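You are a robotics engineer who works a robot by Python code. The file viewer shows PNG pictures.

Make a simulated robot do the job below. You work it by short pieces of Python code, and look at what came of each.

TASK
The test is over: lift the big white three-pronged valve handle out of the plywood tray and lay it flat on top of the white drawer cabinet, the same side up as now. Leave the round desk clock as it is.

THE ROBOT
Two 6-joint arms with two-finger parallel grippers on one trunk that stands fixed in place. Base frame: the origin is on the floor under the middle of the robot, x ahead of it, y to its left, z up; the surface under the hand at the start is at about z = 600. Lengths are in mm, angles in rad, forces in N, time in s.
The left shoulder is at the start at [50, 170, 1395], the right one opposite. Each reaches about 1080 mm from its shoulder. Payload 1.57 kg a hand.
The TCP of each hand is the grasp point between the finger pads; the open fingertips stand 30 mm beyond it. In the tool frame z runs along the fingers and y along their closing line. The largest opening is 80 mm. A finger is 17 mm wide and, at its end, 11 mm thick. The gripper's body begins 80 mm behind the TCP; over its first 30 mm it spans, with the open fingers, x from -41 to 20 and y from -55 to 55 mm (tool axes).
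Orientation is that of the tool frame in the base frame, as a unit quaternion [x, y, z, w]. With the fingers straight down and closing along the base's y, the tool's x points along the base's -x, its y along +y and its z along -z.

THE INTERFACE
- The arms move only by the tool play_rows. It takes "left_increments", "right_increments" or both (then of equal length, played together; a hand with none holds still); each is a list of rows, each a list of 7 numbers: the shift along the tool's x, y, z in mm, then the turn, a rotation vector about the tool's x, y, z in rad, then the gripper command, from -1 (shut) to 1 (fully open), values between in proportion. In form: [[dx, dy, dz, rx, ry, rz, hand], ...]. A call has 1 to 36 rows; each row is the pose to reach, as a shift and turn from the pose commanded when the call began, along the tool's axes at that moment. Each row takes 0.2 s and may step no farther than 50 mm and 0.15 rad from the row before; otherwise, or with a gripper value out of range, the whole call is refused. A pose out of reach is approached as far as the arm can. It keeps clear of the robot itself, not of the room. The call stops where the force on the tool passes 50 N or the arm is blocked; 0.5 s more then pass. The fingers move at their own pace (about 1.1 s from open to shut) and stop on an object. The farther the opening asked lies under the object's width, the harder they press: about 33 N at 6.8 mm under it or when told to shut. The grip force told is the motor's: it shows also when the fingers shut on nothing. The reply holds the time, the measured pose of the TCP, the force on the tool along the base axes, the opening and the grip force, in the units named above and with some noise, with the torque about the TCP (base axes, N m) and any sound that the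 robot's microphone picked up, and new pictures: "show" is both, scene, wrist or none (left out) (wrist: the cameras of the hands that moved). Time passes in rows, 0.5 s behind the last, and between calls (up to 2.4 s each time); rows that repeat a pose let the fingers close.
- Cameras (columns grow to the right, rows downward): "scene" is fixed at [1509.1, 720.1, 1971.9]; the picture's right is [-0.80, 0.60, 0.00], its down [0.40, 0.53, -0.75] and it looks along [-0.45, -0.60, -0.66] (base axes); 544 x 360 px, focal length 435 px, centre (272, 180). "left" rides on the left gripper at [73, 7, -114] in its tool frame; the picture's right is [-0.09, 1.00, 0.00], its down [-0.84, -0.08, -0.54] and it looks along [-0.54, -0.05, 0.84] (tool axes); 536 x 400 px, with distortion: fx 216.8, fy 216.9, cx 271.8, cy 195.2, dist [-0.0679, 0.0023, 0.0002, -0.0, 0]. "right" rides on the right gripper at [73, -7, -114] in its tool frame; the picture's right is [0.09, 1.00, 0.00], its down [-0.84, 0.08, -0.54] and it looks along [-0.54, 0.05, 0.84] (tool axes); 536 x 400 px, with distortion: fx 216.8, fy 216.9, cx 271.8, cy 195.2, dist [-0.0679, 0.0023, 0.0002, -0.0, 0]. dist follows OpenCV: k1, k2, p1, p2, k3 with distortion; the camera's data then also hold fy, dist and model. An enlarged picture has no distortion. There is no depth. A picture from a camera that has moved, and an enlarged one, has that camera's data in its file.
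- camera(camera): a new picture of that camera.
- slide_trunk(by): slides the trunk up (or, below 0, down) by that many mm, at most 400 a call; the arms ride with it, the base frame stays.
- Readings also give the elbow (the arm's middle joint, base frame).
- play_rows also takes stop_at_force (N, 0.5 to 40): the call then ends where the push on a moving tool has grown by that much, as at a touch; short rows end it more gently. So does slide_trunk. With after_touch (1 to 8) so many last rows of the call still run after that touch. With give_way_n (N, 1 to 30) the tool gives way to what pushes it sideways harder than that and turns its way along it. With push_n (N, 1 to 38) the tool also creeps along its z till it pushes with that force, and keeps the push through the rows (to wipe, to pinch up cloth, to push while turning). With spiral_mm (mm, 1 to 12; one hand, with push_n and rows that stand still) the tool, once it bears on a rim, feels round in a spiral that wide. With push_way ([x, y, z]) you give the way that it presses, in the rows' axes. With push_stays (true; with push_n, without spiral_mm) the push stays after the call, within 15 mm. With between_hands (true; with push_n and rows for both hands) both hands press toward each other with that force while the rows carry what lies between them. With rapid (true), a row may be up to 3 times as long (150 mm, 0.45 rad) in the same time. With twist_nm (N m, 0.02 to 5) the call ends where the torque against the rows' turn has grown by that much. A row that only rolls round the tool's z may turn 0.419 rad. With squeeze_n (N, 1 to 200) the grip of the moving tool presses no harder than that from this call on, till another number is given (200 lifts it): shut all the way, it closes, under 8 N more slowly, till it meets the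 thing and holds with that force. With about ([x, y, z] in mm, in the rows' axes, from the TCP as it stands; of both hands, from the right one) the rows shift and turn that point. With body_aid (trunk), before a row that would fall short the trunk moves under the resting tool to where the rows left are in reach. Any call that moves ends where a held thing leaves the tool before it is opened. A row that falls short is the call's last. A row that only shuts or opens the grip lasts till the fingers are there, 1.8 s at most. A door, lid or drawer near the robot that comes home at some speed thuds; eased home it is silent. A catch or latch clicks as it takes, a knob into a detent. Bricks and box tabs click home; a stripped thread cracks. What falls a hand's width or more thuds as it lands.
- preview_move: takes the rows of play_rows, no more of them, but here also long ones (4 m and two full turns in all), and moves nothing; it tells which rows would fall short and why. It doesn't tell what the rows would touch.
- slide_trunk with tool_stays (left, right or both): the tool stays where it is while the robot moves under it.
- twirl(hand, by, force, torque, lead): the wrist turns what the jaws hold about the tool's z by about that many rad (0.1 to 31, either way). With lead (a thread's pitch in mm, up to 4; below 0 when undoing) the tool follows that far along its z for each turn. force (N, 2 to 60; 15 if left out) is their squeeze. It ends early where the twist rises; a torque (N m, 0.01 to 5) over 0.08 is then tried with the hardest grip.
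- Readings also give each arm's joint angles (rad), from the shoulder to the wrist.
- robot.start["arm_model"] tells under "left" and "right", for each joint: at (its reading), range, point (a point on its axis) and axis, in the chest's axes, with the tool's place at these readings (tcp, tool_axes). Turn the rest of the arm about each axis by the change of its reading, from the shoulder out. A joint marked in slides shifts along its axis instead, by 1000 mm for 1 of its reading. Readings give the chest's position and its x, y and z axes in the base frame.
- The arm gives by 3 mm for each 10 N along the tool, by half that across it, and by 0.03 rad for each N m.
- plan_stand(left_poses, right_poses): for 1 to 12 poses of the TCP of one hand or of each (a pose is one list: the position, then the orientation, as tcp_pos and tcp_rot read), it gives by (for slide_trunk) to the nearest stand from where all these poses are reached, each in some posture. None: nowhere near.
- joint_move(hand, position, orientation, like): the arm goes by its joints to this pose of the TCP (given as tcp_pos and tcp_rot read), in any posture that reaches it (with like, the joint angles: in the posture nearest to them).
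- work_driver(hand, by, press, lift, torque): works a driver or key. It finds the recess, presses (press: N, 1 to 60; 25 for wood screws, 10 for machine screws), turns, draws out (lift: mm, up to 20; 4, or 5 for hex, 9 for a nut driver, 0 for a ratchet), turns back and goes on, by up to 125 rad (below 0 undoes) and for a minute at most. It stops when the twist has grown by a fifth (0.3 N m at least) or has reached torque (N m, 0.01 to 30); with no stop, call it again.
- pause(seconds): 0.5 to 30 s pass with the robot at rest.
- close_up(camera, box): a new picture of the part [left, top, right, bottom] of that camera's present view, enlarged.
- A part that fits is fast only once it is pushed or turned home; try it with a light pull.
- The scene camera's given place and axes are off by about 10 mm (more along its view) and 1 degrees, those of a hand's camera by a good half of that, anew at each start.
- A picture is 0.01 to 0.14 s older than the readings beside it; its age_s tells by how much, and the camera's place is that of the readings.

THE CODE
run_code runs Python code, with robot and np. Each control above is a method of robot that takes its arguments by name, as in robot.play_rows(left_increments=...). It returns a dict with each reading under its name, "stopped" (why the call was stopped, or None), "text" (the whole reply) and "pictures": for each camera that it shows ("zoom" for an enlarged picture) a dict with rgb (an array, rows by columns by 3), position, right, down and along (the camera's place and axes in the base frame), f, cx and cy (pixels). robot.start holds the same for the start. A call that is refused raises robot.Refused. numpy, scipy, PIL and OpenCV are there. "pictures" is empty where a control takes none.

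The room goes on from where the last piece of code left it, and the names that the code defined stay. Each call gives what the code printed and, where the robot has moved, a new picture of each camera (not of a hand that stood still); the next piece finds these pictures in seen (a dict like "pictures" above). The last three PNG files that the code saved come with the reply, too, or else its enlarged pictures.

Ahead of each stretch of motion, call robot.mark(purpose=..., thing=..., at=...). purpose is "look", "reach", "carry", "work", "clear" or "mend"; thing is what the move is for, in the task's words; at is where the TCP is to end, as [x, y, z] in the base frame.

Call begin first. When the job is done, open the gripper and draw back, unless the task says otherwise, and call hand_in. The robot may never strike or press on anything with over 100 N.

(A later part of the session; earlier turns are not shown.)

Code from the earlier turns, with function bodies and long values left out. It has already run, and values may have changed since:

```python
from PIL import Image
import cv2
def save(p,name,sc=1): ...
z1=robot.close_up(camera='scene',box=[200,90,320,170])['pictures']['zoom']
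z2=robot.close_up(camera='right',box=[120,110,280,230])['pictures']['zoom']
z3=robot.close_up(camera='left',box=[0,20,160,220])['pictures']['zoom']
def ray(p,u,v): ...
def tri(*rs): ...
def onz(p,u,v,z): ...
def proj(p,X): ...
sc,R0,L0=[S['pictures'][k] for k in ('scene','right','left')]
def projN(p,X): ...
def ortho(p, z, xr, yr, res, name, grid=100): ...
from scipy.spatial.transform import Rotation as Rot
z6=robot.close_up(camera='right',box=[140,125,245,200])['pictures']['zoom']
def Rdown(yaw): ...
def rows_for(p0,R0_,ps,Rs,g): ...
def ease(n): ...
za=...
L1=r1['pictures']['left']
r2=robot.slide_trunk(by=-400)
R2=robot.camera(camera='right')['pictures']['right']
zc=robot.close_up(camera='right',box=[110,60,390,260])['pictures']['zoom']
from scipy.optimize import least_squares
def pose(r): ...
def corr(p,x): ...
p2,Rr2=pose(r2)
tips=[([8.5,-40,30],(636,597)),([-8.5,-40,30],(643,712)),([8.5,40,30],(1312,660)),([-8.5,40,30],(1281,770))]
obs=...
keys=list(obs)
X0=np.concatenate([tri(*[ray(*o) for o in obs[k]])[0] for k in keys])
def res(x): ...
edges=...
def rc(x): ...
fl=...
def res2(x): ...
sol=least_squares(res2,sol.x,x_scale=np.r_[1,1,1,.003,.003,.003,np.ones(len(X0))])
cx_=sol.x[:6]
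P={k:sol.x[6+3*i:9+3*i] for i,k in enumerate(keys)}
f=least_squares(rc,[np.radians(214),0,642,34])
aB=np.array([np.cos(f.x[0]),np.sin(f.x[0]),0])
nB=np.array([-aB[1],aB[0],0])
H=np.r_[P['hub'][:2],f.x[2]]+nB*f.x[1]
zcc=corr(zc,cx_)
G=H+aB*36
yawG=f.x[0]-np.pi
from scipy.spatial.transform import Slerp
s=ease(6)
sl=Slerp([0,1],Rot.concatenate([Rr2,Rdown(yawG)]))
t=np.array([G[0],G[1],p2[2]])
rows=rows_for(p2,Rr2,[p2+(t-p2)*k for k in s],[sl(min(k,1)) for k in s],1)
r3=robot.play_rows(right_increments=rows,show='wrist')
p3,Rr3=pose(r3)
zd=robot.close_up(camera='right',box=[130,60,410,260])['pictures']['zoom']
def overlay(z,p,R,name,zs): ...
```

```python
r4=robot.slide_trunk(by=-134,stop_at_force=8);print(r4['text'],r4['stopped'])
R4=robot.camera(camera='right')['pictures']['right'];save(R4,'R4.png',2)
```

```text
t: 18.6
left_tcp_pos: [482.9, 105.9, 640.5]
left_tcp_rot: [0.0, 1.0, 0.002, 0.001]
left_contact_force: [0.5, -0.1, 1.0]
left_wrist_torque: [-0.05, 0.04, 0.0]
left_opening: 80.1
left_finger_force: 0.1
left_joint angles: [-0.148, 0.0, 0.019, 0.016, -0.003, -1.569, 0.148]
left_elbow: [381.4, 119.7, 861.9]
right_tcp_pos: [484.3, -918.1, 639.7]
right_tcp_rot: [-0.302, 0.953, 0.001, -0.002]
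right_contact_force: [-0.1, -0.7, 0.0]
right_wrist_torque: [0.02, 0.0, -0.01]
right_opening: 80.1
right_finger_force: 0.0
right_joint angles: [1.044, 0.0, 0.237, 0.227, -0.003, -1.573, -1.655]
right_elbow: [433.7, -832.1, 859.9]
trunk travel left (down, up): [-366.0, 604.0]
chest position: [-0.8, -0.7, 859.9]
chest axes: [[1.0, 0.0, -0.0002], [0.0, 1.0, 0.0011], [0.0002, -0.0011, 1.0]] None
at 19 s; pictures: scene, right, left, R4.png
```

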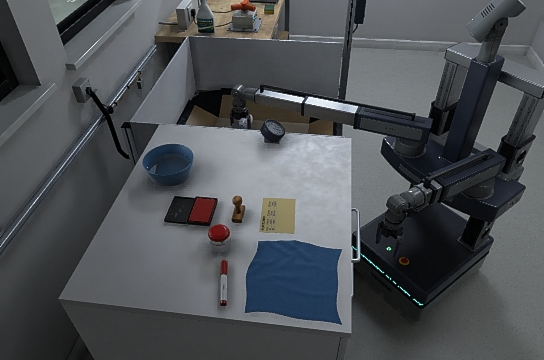

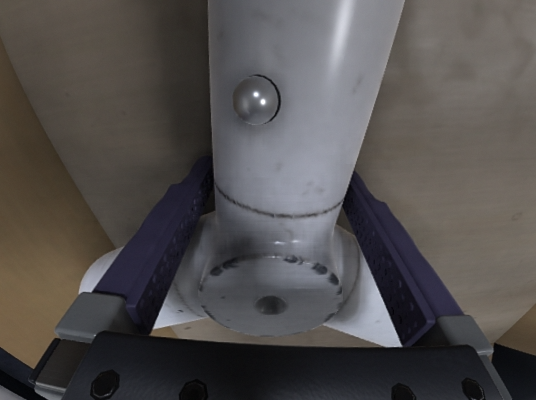

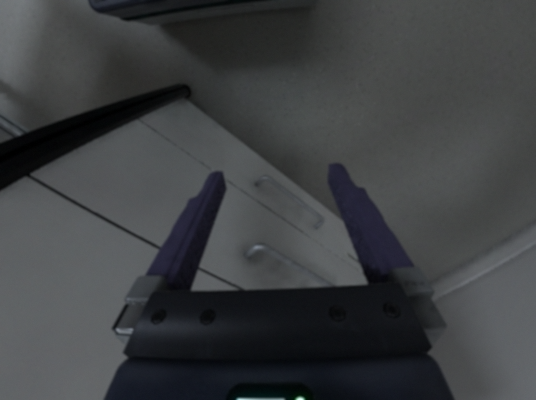

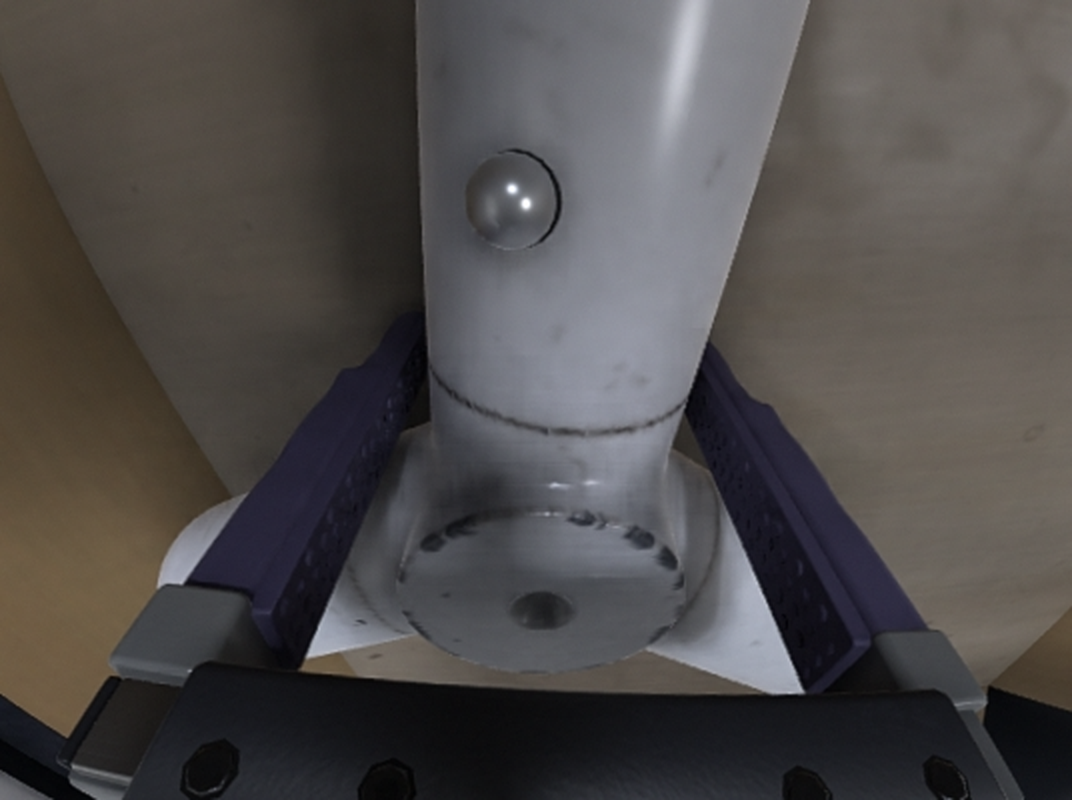

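```python
r5=robot.play_rows(right_increments=[[0,0,0,0,0,0,-1]],show='wrist');print(r5['text'])
```

```text
t: 20.2
left_tcp_pos: [482.8, 105.9, 640.5]
left_tcp_rot: [0.0, 1.0, 0.002, 0.001]
left_contact_force: [-0.2, -0.7, 0.1]
left_mean force: [0.05, 0.15, 0.01]
left_wrist_torque: [-0.01, -0.04, 0.03]
left_opening: 80.1
left_finger_force: 0.0
left_joint angles: [-0.148, 0.0, 0.019, 0.016, -0.003, -1.569, 0.148]
left_elbow: [381.4, 119.7, 861.9]
right_tcp_pos: [484.5, -918.2, 639.7]
right_tcp_rot: [-0.302, 0.953, 0.001, -0.002]
right_contact_force: [-0.9, 0.3, 0.0]
right_mean force: [0.45, -0.23, 0.2]
right_wrist_torque: [-0.03, 0.04, 0.03]
right_opening: 65.3
right_finger_force: 32.5
right_joint angles: [1.044, 0.0, 0.237, 0.227, -0.002, -1.574, -1.656]
right_elbow: [433.7, -832.1, 859.9]
right joints allow a turn about the tool's z of: [4.538, -1.222]
trunk travel left (down, up): [-366.0, 604.0]
chest position: [-0.8, -0.7, 859.8]
chest axes: [[1.0, 0.0, -0.0002], [0.0, 1.0, 0.0011], [0.0002, -0.0011, 1.0]]
at 20 s; pictures: scene, right
```

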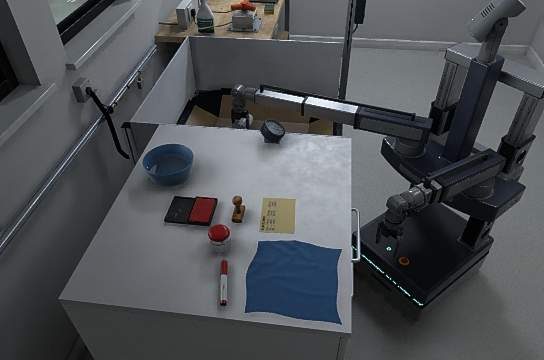

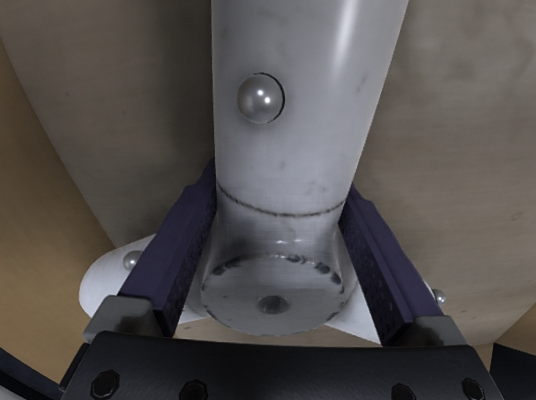

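```python
robot.mark(purpose='carry',thing='big white three-pronged valve handle',at=[722,-155,1040])
r6=robot.slide_trunk(by=120);print(r6['text'],r6['stopped'])
R6=robot.camera(camera='right')['pictures']['right']
Image.fromarray(np.hstack([r5['pictures']['right']['rgb'],R6['rgb']]).astype(np.uint8)).save('cmp.png')
ze=robot.close_up(camera='scene',box=[200,70,290,135])['pictures']['zoom'];save(ze,'ze.png',2)
```

```text
t: 22.2
left_tcp_pos: [480.7, 104.8, 760.8]
left_tcp_rot: [0.0, 1.0, 0.002, 0.001]
left_contact_force: [0.7, -0.6, 0.0]
left_wrist_torque: [0.05, 0.02, -0.01]
left_opening: 80.1
left_finger_force: 0.1
left_joint angles: [-0.148, 0.0, 0.019, 0.016, -0.003, -1.569, 0.148]
left_elbow: [383.8, 122.7, 981.8]
right_tcp_pos: [485.1, -916.0, 758.5]
right_tcp_rot: [-0.302, 0.953, 0.001, 0.002]
right_contact_force: [0.4, -0.1, -4.6]
right_wrist_torque: [-0.09, 0.11, -0.04]
right_opening: 65.3
right_finger_force: 32.8
right_joint angles: [1.044, 0.0, 0.237, 0.225, 0.003, -1.571, -1.656]
right_elbow: [433.1, -831.2, 981.4]
trunk travel left (down, up): [-486.0, 484.0]
chest position: [0.2, -1.6, 980.5]
chest axes: [[1.0, 0.0, -0.0004], [0.0, 1.0, 0.0015], [0.0004, -0.0015, 1.0]] None
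at 22 s; pictures: scene, right, left, cmp.png, ze.png
```

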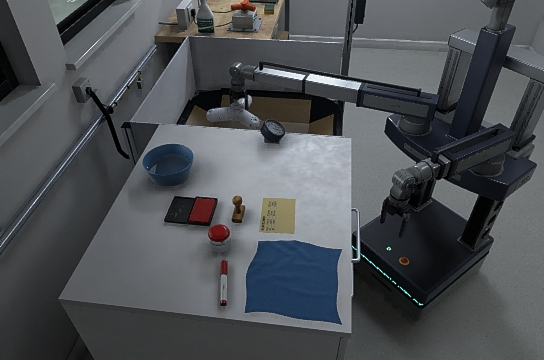

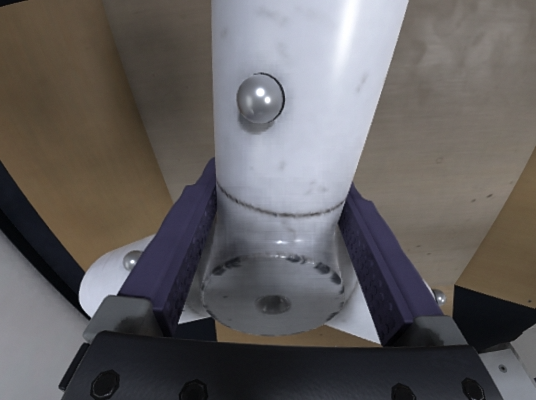

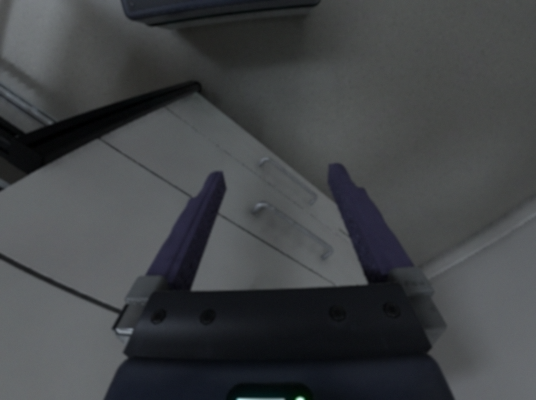

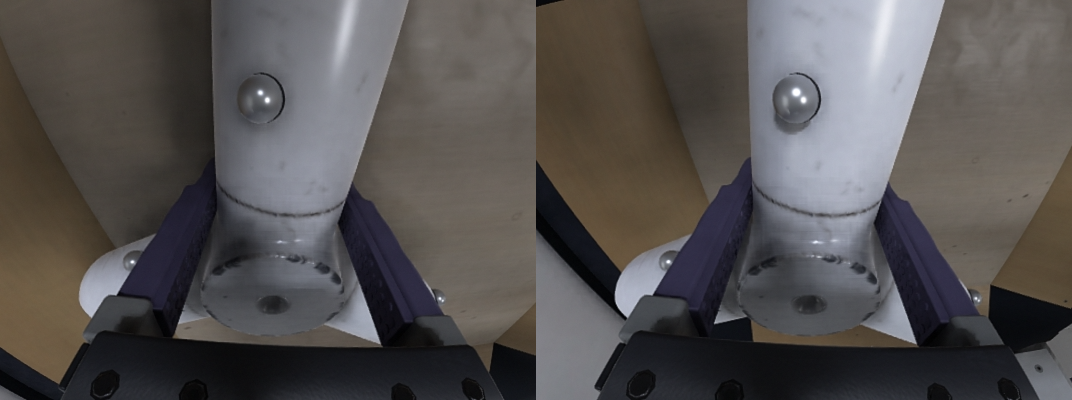

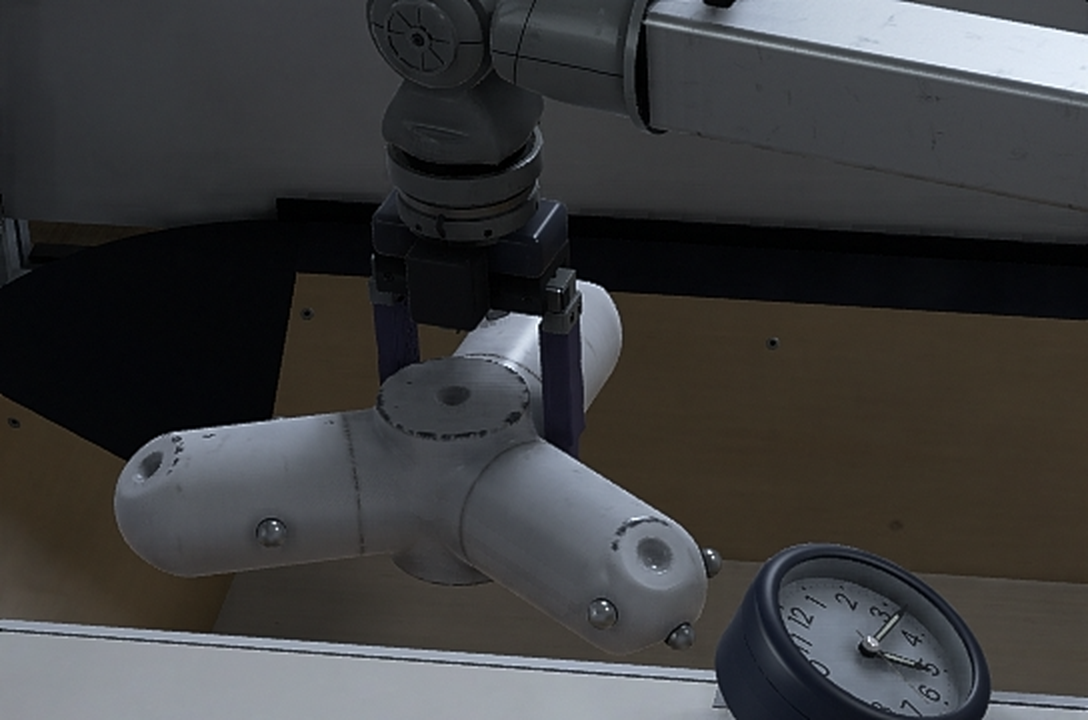

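```python
r7=robot.slide_trunk(by=400);print(r7['text'],r7['stopped'])
R7=robot.camera(camera='right')['pictures']['right']
sc2=robot.close_up(camera='scene',box=[170,100,370,260])['pictures']['zoom']
print('clock c',tri(ray(z3,532/2,603/2),ray(L1,59,266.5),ray(z1,673/2,345/2)))
print('tip',np.linalg.norm((onz(corr(R2,cx_),662/3,44/3,638)-H)[:2]))
def segd(q,a,b):
    t=np.clip((q-a)@(b-a)/((b-a)@(b-a)),0,1);return np.linalg.norm(q-a-t*(b-a))
def clear(h,ang):
    ends=[h+131*np.array([np.cos(ang+k*2*np.pi/3),np.sin(ang+k*2*np.pi/3)]) for k in range(3)]
    D=lambda q:min(segd(np.array(q,float),h,e) for e in ends)-34
    return dict(front=min((e[0]-e[1]-635)/1.414 for e in ends)-34,side=min((e[0]+e[1]-325)/1.414 for e in ends)-34,clock=D([705,-325])-55,
      note=min(D(np.array([846,-33])*(1-k)+np.array([924,-100])*k) for k in np.linspace(0,1,6)),bowl=D([1110,-410])-90)
best=max(((min(clear(np.array([x,y]),np.radians(a)).values()),x,y,a) for x in range(700,860,5) for y in range(-260,-60,5) for a in range(190,310,5)))
print(best,clear(np.array(best[1:3]),np.radians(best[3])),clear(np.array([750,-135]),np.radians(215)))
def draw(p,h,ang,name,k=2):
    im=cv2.resize(np.array(p['rgb']).astype(np.uint8),None,fx=k,fy=k,interpolation=cv2.INTER_CUBIC)
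    for j in range(3):
        a=ang+j*2*np.pi/3;u=np.array([np.cos(a),np.sin(a)]);n=np.array([-u[1],u[0]])
        pts=[h+19*u-33*n]+[h+131*u+33*(np.cos(t)*u+np.sin(t)*n) for t in np.linspace(-np.pi/2,np.pi/2,9)]+[h+19*u+33*n]
        cv2.polylines(im,[np.array([proj(p,[*q,1000])*k for q in pts]).astype(np.int32)],False,(255,0,0),1)
    Image.fromarray(im).save(name)
draw(sc2,np.array(best[1:3]),np.radians(best[3]),'d1.png');draw(L0,np.array(best[1:3]),np.radians(best[3]),'d2.png')
```

```text
t: 27.0
left_tcp_pos: [480.5, 105.2, 1159.8]
left_tcp_rot: [0.0, 1.0, 0.002, 0.001]
left_contact_force: [0.1, 0.9, -0.1]
left_wrist_torque: [0.02, -0.03, 0.0]
left_opening: 80.1
left_finger_force: 0.0
left_joint angles: [-0.147, 0.0, 0.019, 0.016, -0.002, -1.569, 0.147]
left_elbow: [381.3, 119.8, 1378.7]
right_tcp_pos: [484.7, -917.2, 1158.7]
right_tcp_rot: [-0.302, 0.953, 0.001, 0.002]
right_contact_force: [0.3, -0.4, -3.0]
right_wrist_torque: [-0.04, 0.11, 0.02]
right_opening: 65.3
right_finger_force: 32.5
right_joint angles: [1.044, 0.0, 0.237, 0.225, 0.002, -1.571, -1.656]
right_elbow: [436.2, -833.4, 1380.8]
trunk travel left (down, up): [-886.0, 84.0]
chest position: [1.2, -2.7, 1380.0]
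chest axes: [[1.0, 0.0, -0.0003], [0.0, 1.0, 0.0015], [0.0003, -0.0015, 1.0]] None
clock c (array([ 702.2, -336.2, 1038.3]), [6.2, 5.5, 7.8])
tip 158.1581519700904
(np.float64(55.282032302755084), 855, -245, 270) {'front': np.float64(168.29891945137095), 'side': np.float64(74.91089108910892), 'clock': np.float64(55.282032302755084), 'note': np.float64(57.082340496854485), 'bowl': np.float64(133.25668115716644)} {'front': np.float64(42.43641601841456), 'side': np.float64(42.0626372250036), 'clock': np.float64(41.67349538555135), 'note': np.float64(70.52457677706869), 'bowl': np.float64(202.27197821493314)}
at 27 s; pictures: scene, right, left, d1.png, d2.png
```

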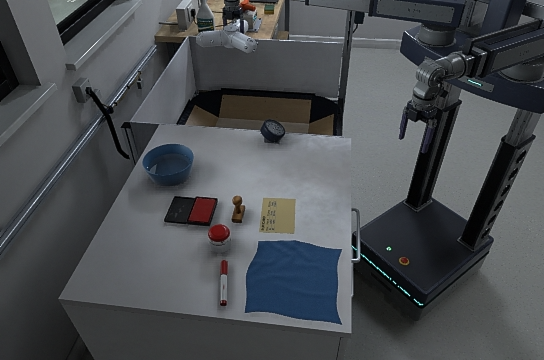

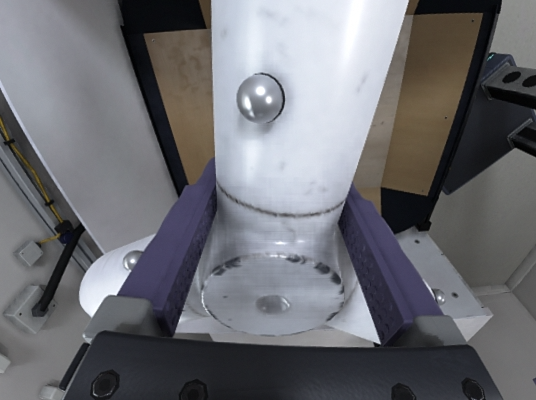

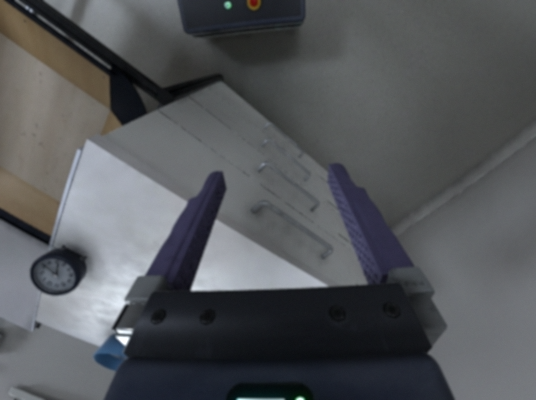

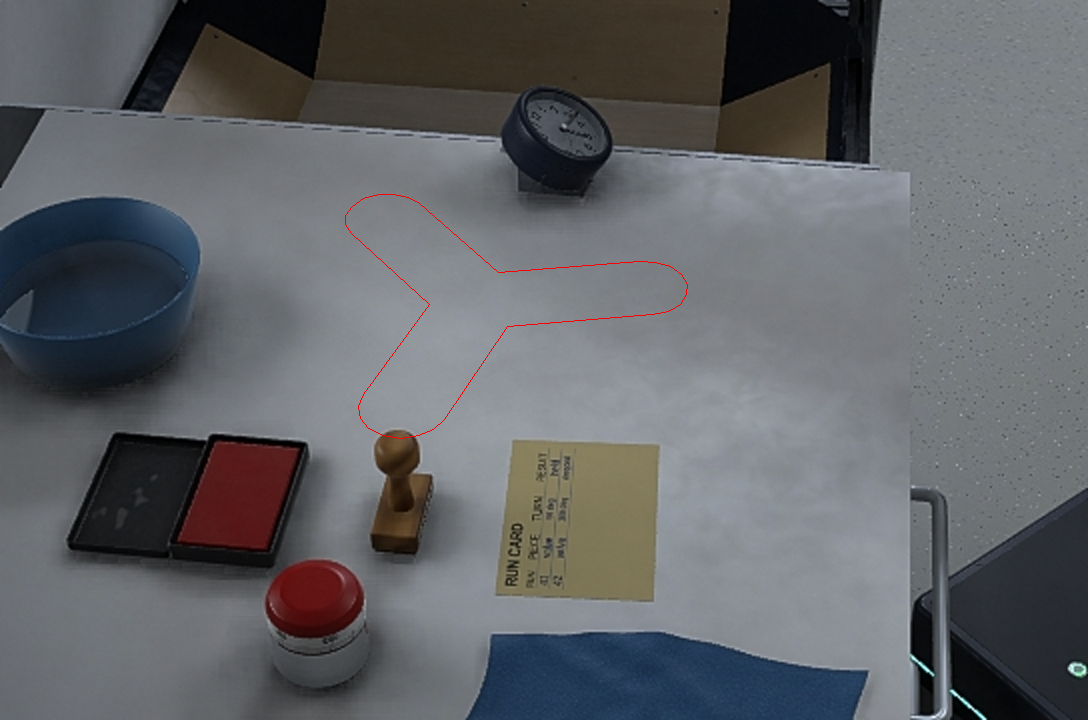

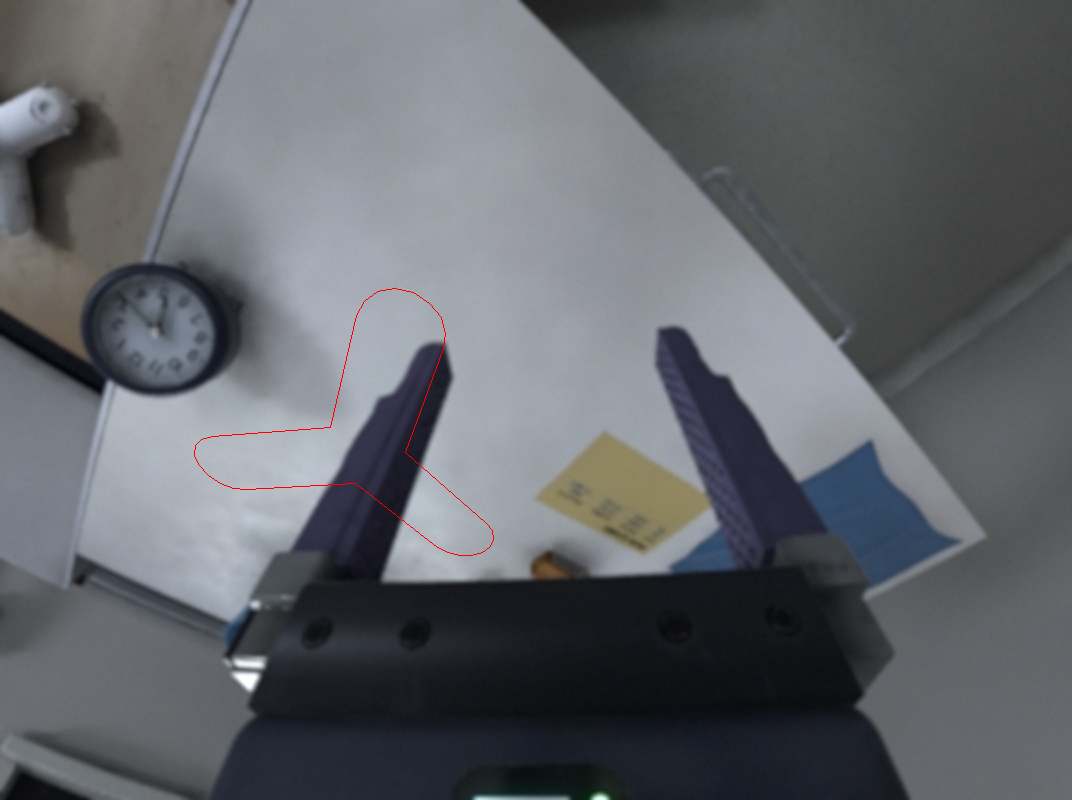

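```python
hT=np.array([755,-130]);angT=np.radians(207);print(clear(hT,angT))
draw(sc2,hT,angT,'d1.png')
p7,Rr7=pose(r7)
T=np.r_[hT+36*np.array([np.cos(angT),np.sin(angT)]),p7[2]]
n=29;v=np.minimum(1,np.minimum(np.arange(1,n+1),np.arange(n,0,-1))/7);s=np.cumsum(v)/v.sum()
C=np.array([500,-400,p7[2]])
sl=Slerp([0,1],Rot.concatenate([Rr7,Rdown(angT-np.pi)]))
rows=rows_for(p7,Rr7,[(1-k)**2*p7+2*k*(1-k)*C+k*k*T for k in s],[sl(min(k,1)) for k in s],-1)
print(np.linalg.norm(np.diff(np.array(rows)[:,:3],axis=0),axis=1).max())
pv=robot.preview_move(right_increments=rows)['text'];print(pv)
if 'every row is in reach' in pv and min(clear(hT,angT).values())>35:
    robot.mark(purpose='carry',thing='big white three-pronged valve handle',at=[float(T[0]),float(T[1]),1040])
    r8=robot.play_rows(right_increments=rows,show='both');print(T,r8['text'])
    zf=robot.close_up(camera='left',box=[20,170,300,370])['pictures']['zoom'];save(zf,'zf.png',2)
```

```text
{'front': np.float64(55.134046120916935), 'side': np.float64(53.556852804415286), 'clock': np.float64(62.06104693612758), 'note': np.float64(51.79869990710063), 'bowl': np.float64(197.91074984643456)}
41.68649567436427
every row is in reach
[ 722.9 -146.3 1158.7] t: 33.1
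left_tcp_pos: [481.6, 105.2, 1160.9]
left_tcp_rot: [0.0, 1.0, 0.002, 0.0]
left_contact_force: [-0.4, 0.0, 0.3]
left_wrist_torque: [-0.03, 0.04, 0.01]
left_opening: 80.1
left_finger_force: 0.0
left_joint angles: [-0.148, 0.0, 0.019, 0.016, -0.003, -1.571, 0.15]
left_elbow: [382.7, 121.1, 1383.1]
right_tcp_pos: [723.7, -145.6, 1159.8]
right_tcp_rot: [-0.234, 0.972, 0.0, -0.002]
right_contact_force: [0.5, -0.4, -3.6]
right_wrist_torque: [-0.08, 0.13, 0.0]
right_opening: 65.3
right_finger_force: 33.3
right_joint angles: [-0.037, 0.0, 0.141, 0.133, 0.0, -1.574, -0.44]
right_elbow: [625.6, -147.5, 1383.6]
right joints allow a turn about the tool's z of: [3.316, -2.443]
trunk travel left (down, up): [-886.0, 84.0]
chest position: [0.6, 0.4, 1380.4]
chest axes: [[1.0, 0.0, -0.0007], [0.0, 1.0, 0.0], [0.0007, 0.0, 1.0]]
at 33 s; pictures: scene, right, d1.png, zf.png
```

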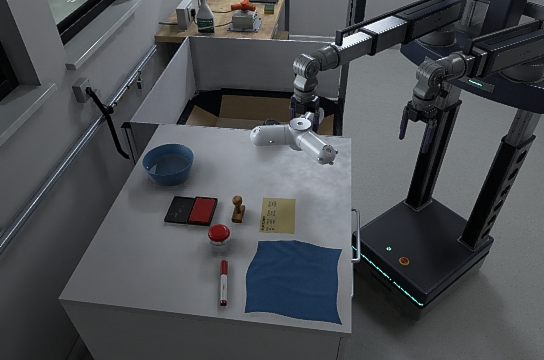

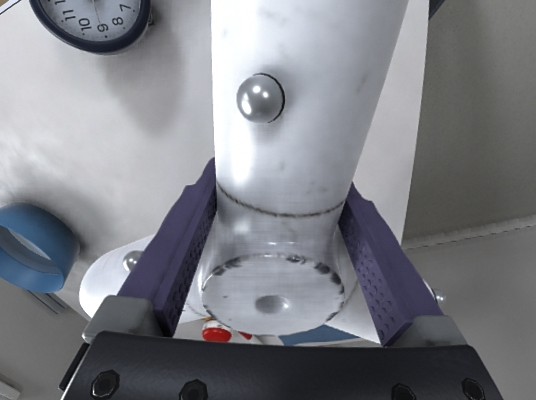

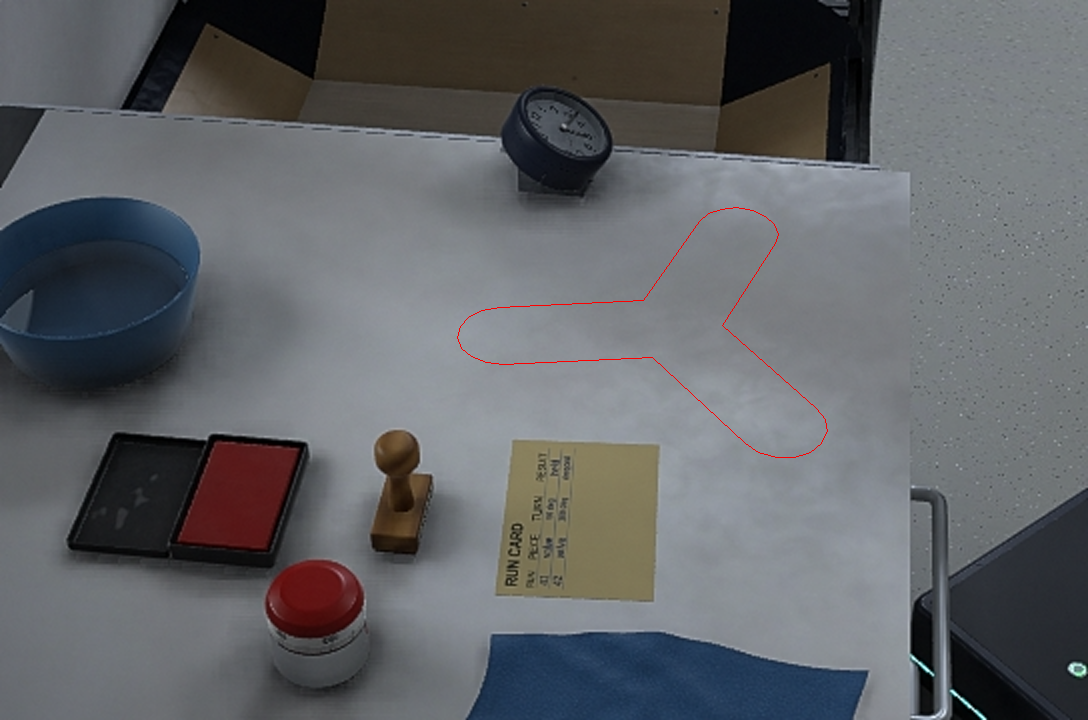

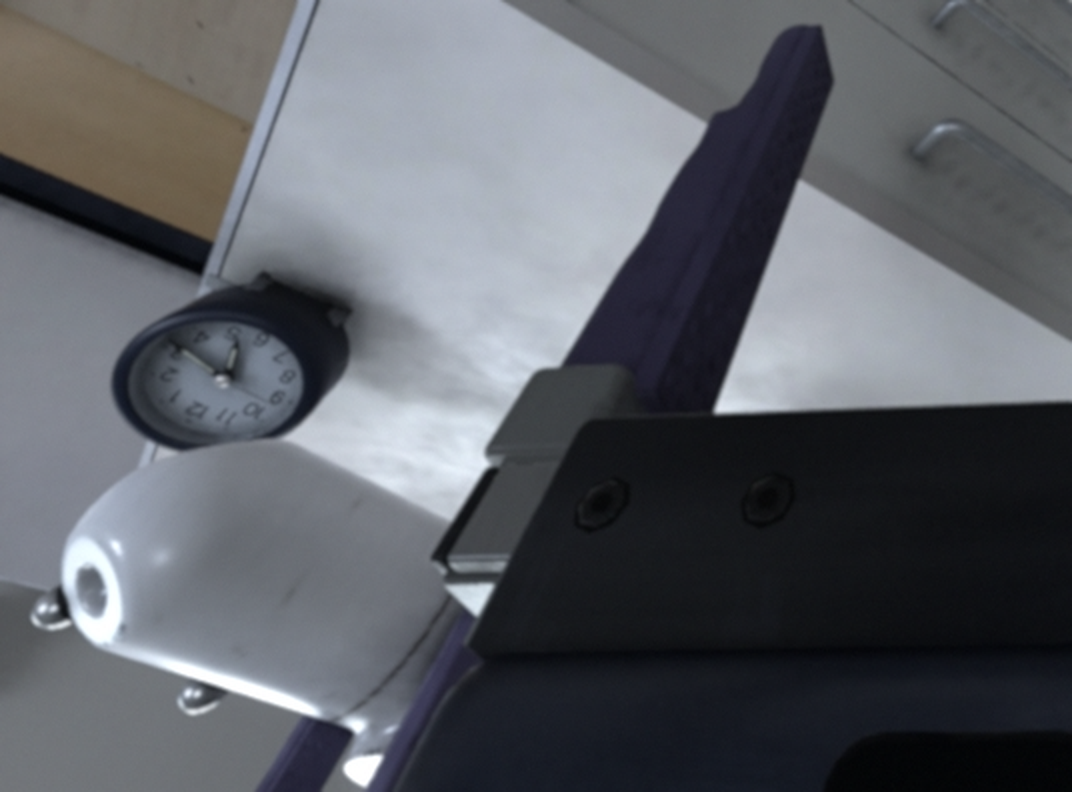

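```python
r9=robot.slide_trunk(by=-123,stop_at_force=4);print(r9['text'],r9['stopped'])
zg=robot.close_up(camera='scene',box=[225,105,355,205])['pictures']['zoom'];save(zg,'zg.png',2)
zh=robot.close_up(camera='left',box=[0,260,180,400])['pictures']['zoom'];save(zh,'zh.png',2)
```

```text
t: 41.2
left_tcp_pos: [482.4, 106.1, 1040.1]
left_tcp_rot: [0.0, 1.0, 0.002, 0.0]
left_contact_force: [0.1, 0.1, 0.6]
left_wrist_torque: [-0.04, -0.03, -0.01]
left_opening: 80.1
left_finger_force: 0.1
left_joint angles: [-0.147, 0.0, 0.019, 0.016, -0.003, -1.571, 0.148]
left_elbow: [385.2, 121.4, 1260.5]
right_tcp_pos: [724.8, -145.4, 1039.8]
right_tcp_rot: [-0.234, 0.972, 0.0, -0.002]
right_contact_force: [0.7, -0.3, -3.9]
right_wrist_torque: [-0.04, 0.12, -0.01]
right_opening: 65.3
right_finger_force: 33.2
right_joint angles: [-0.037, 0.0, 0.141, 0.133, 0.0, -1.574, -0.44]
right_elbow: [624.1, -148.9, 1261.8]
trunk travel left (down, up): [-766.0, 204.0]
chest position: [1.0, 1.0, 1260.4]
chest axes: [[1.0, 0.0, -0.0007], [0.0, 1.0, 0.0001], [0.0007, -0.0001, 1.0]]
stopped: the force on the tool changed by as much as was asked; the commanded pose is now the measured one the force on the tool changed by as much as was asked; the commanded pose is now the measured one
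at 41 s; pictures: scene, right, left, zg.png, zh.png
```

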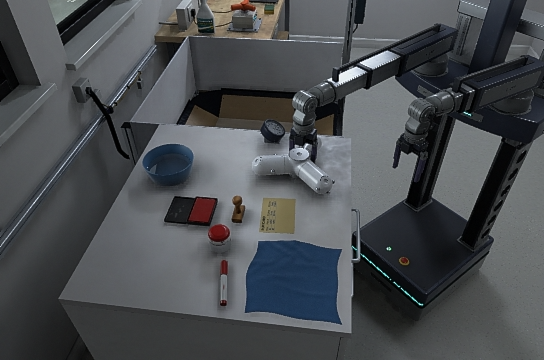

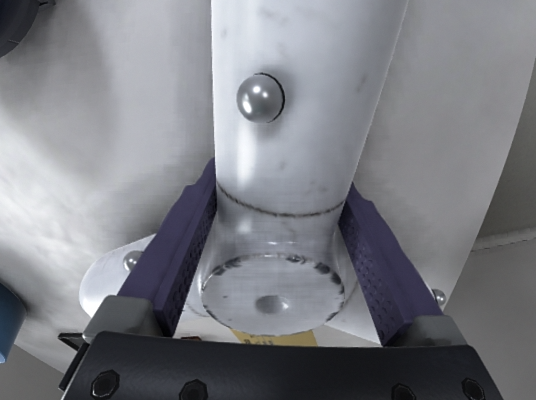

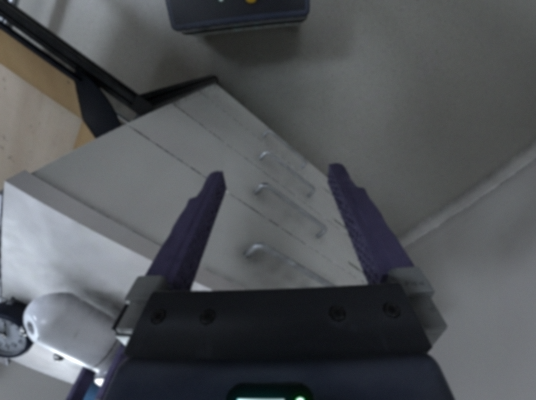

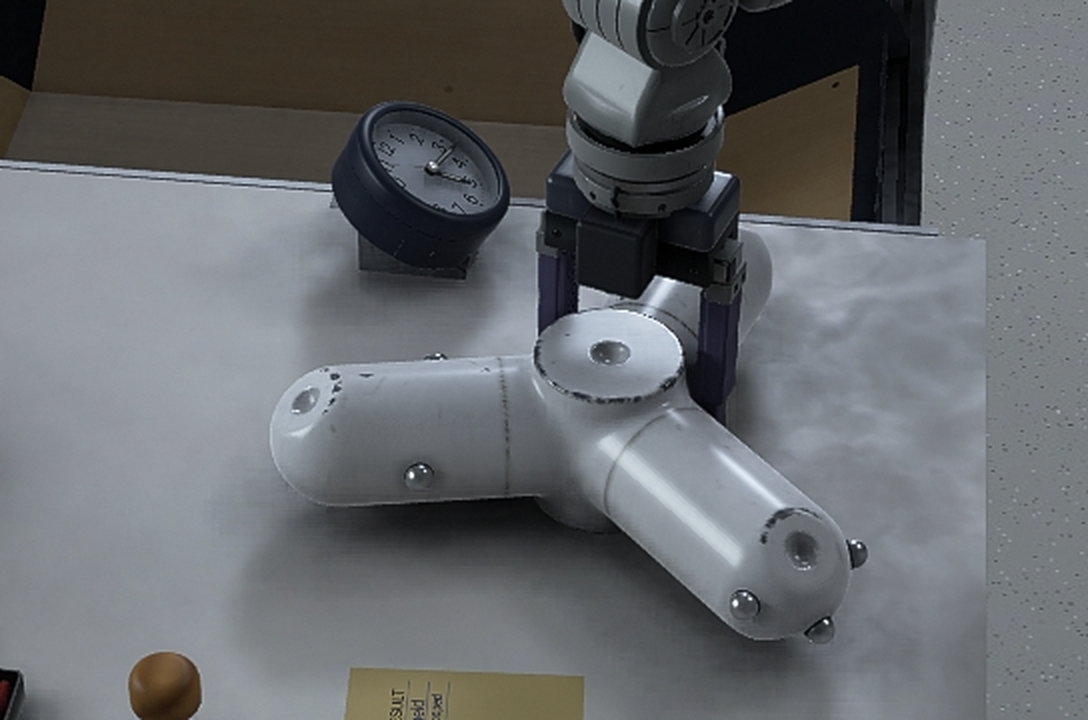

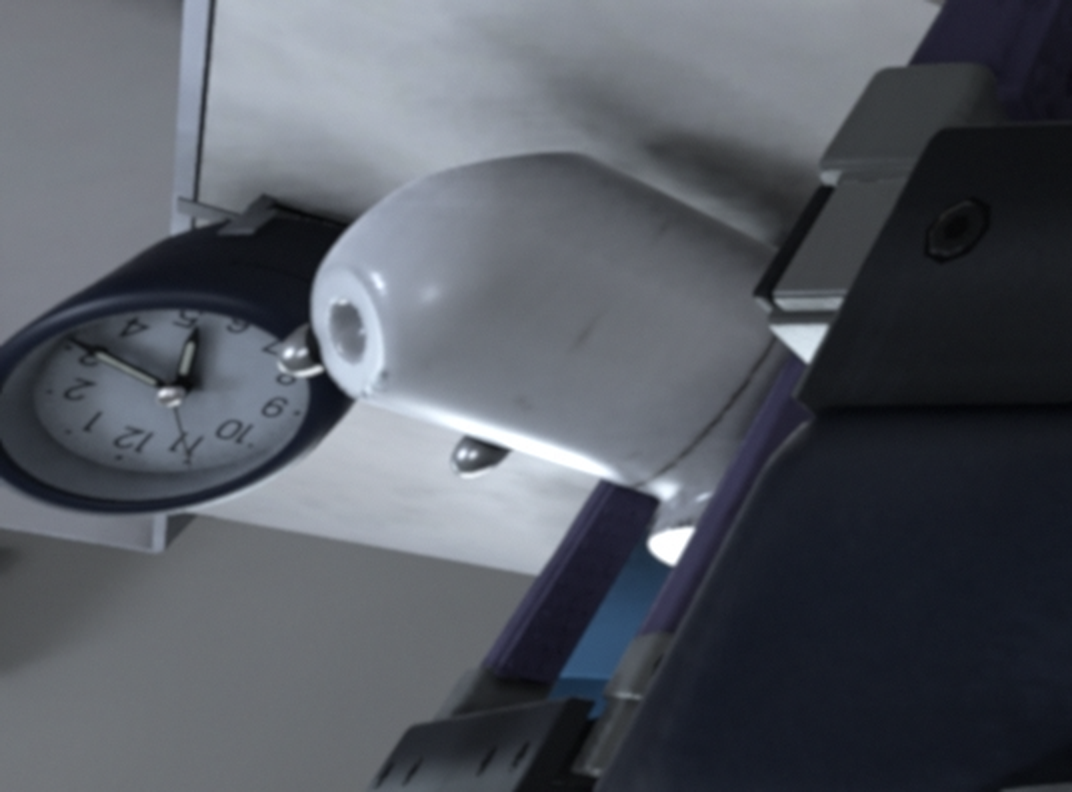

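```python
try:
    r10=robot.slide_trunk(by=-2);print(r10['right_tcp_pos'],r10['right_contact_force'],r10['right_wrist_torque'],r10['stopped'])
    if r10['right_contact_force'][2]>-2:
        robot.mark(purpose='clear',thing='big white three-pronged valve handle',at=[725,-145,1190])
        r11=robot.play_rows(right_increments=[[0,0,0,0,0,0,1]],show='wrist');print(r11['text'])
except robot.Refused as e: print('refused',e)
```

```text
[724.5, -147.2, 1039.2] [1.7, -1.9, 13.1] [0.03, 0.05, 0.03] None
t: 43.3
left_tcp_pos: [482.2, 106.4, 1038.5]
left_tcp_rot: [0.0, 1.0, 0.002, 0.001]
left_contact_force: [-0.4, -0.7, 0.7]
left_mean force: [0.15, -0.11, -0.11]
left_wrist_torque: [-0.02, 0.01, 0.04]
left_opening: 80.1
left_finger_force: 0.1
left_joint angles: [-0.148, 0.0, 0.019, 0.016, -0.003, -1.571, 0.148]
left_elbow: [379.4, 118.8, 1260.3]
right_tcp_pos: [723.8, -147.0, 1038.3]
right_tcp_rot: [-0.235, 0.972, 0.002, -0.002]
right_contact_force: [0.6, -0.4, 0.7]
right_mean force: [0.38, 0.05, 3.1]
right_wrist_torque: [-0.08, -0.03, 0.03]
right_opening: 79.8
right_finger_force: 0.1
right_joint angles: [-0.033, 0.0, 0.141, 0.133, 0.002, -1.573, -0.442]
right_elbow: [622.9, -152.9, 1258.8]
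right joints allow a turn about the tool's z of: [3.316, -2.443]
trunk travel left (down, up): [-765.0, 205.0]
chest position: [0.6, 0.8, 1258.7]
chest axes: [[1.0, 0.0, -0.0004], [0.0, 1.0, 0.0001], [0.0004, -0.0001, 1.0]]
at 43 s; pictures: scene, right
```

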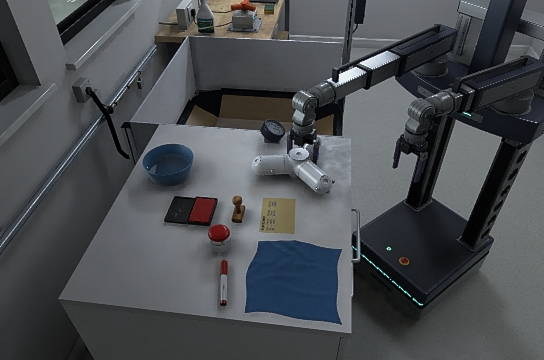

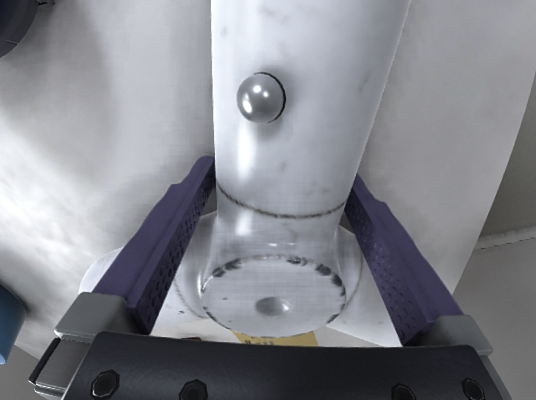

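```python
r12=robot.slide_trunk(by=160);print(r12['text'],r12['stopped'])
zi=robot.close_up(camera='scene',box=[225,105,355,205])['pictures']['zoom'];save(zi,'zi.png',2)
zj=robot.close_up(camera='scene',box=[200,90,320,170])['pictures']['zoom']
s9=robot.camera(camera='scene')['pictures']['scene']
Image.fromarray(np.vstack([np.hstack([sc['rgb'],s9['rgb']]),np.hstack([z1['rgb'],zj['rgb']])]).astype(np.uint8)).save('cmp.png')
```

```text
t: 45.7
left_tcp_pos: [481.9, 106.0, 1197.2]
left_tcp_rot: [0.0, 1.0, 0.002, 0.0]
left_contact_force: [0.3, 0.4, 0.1]
left_wrist_torque: [0.03, -0.01, -0.01]
left_opening: 80.1
left_finger_force: 0.0
left_joint angles: [-0.147, 0.0, 0.019, 0.016, -0.003, -1.569, 0.147]
left_elbow: [383.6, 119.1, 1420.6]
right_tcp_pos: [724.4, -146.3, 1199.3]
right_tcp_rot: [-0.235, 0.972, 0.002, -0.002]
right_contact_force: [-0.2, -0.3, -0.6]
right_wrist_torque: [0.0, 0.0, 0.04]
right_opening: 79.8
right_finger_force: 0.0
right_joint angles: [-0.035, 0.0, 0.141, 0.133, 0.002, -1.573, -0.44]
right_elbow: [623.7, -149.7, 1417.9]
trunk travel left (down, up): [-925.0, 45.0]
chest position: [1.1, 1.1, 1418.1]
chest axes: [[1.0, 0.0, -0.0005], [0.0, 1.0, 0.0], [0.0005, 0.0, 1.0]] None
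at 46 s; pictures: scene, right, left, zi.png, cmp.png
```

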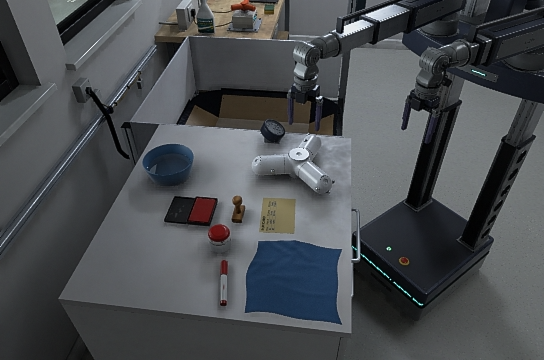

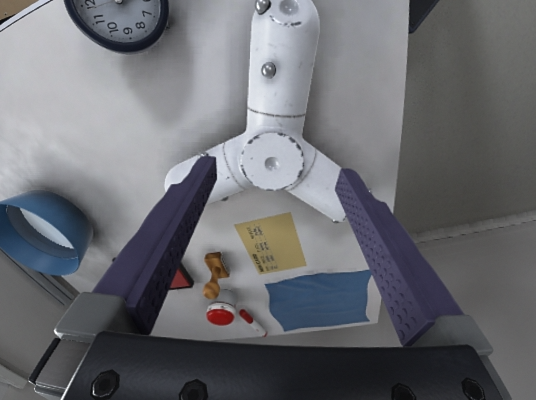

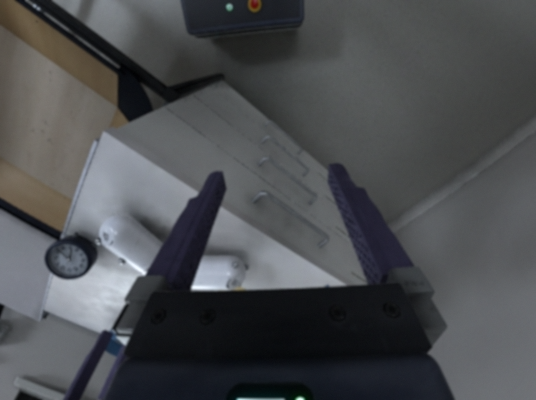

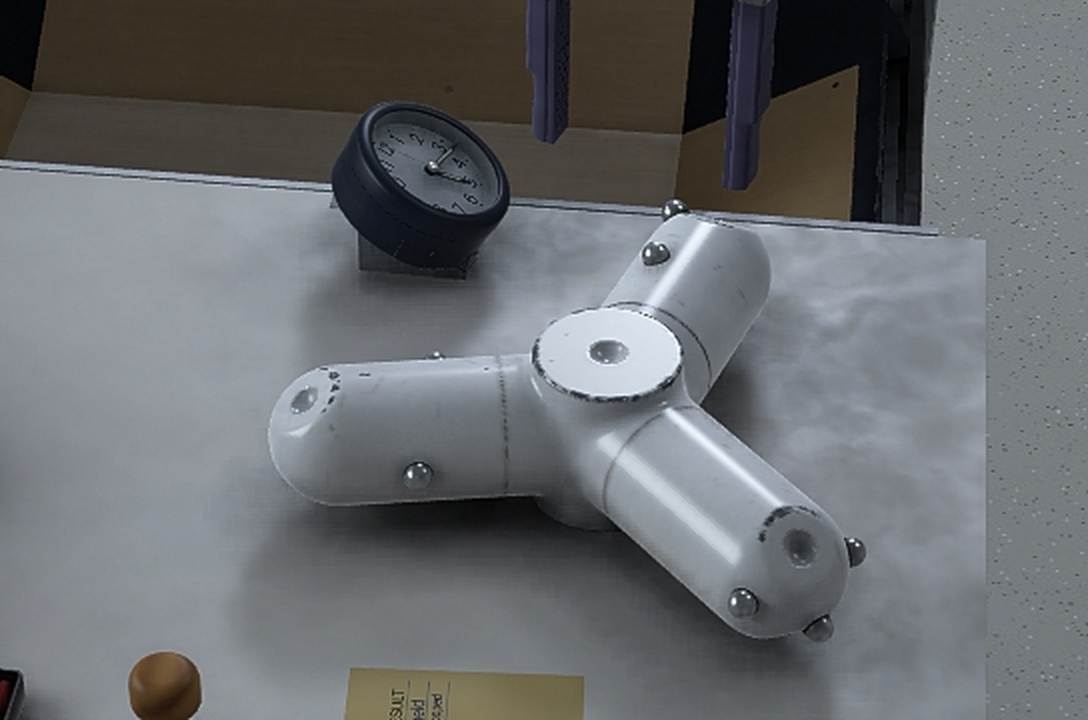

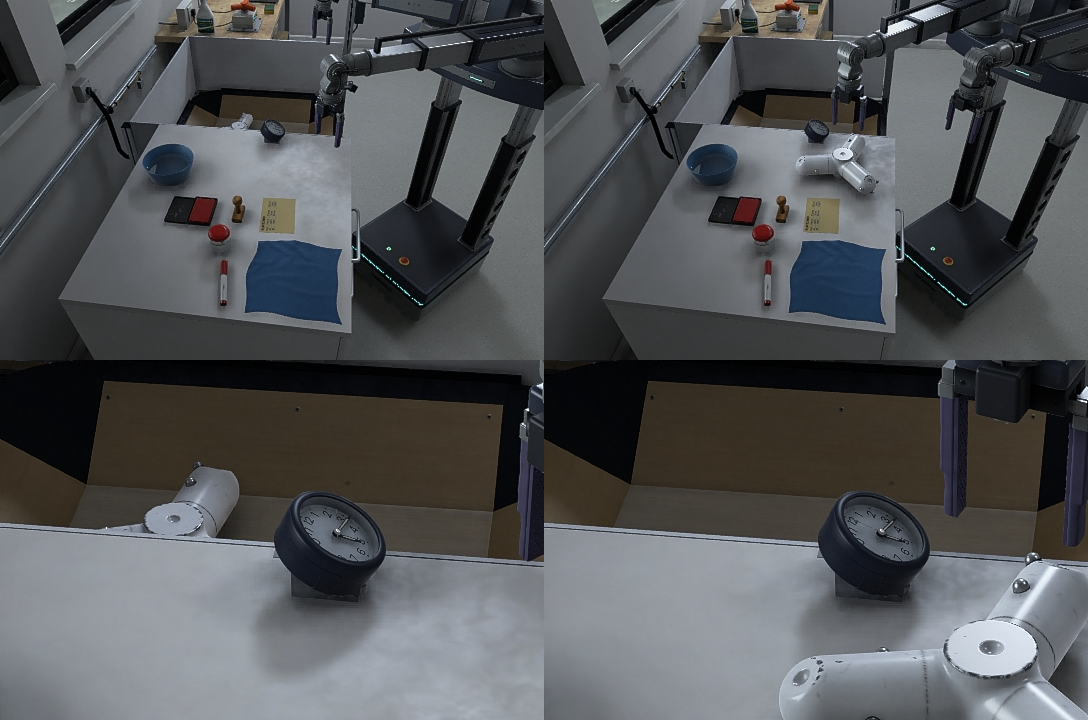

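Request:
hand_in()

```text
Handed in.
```

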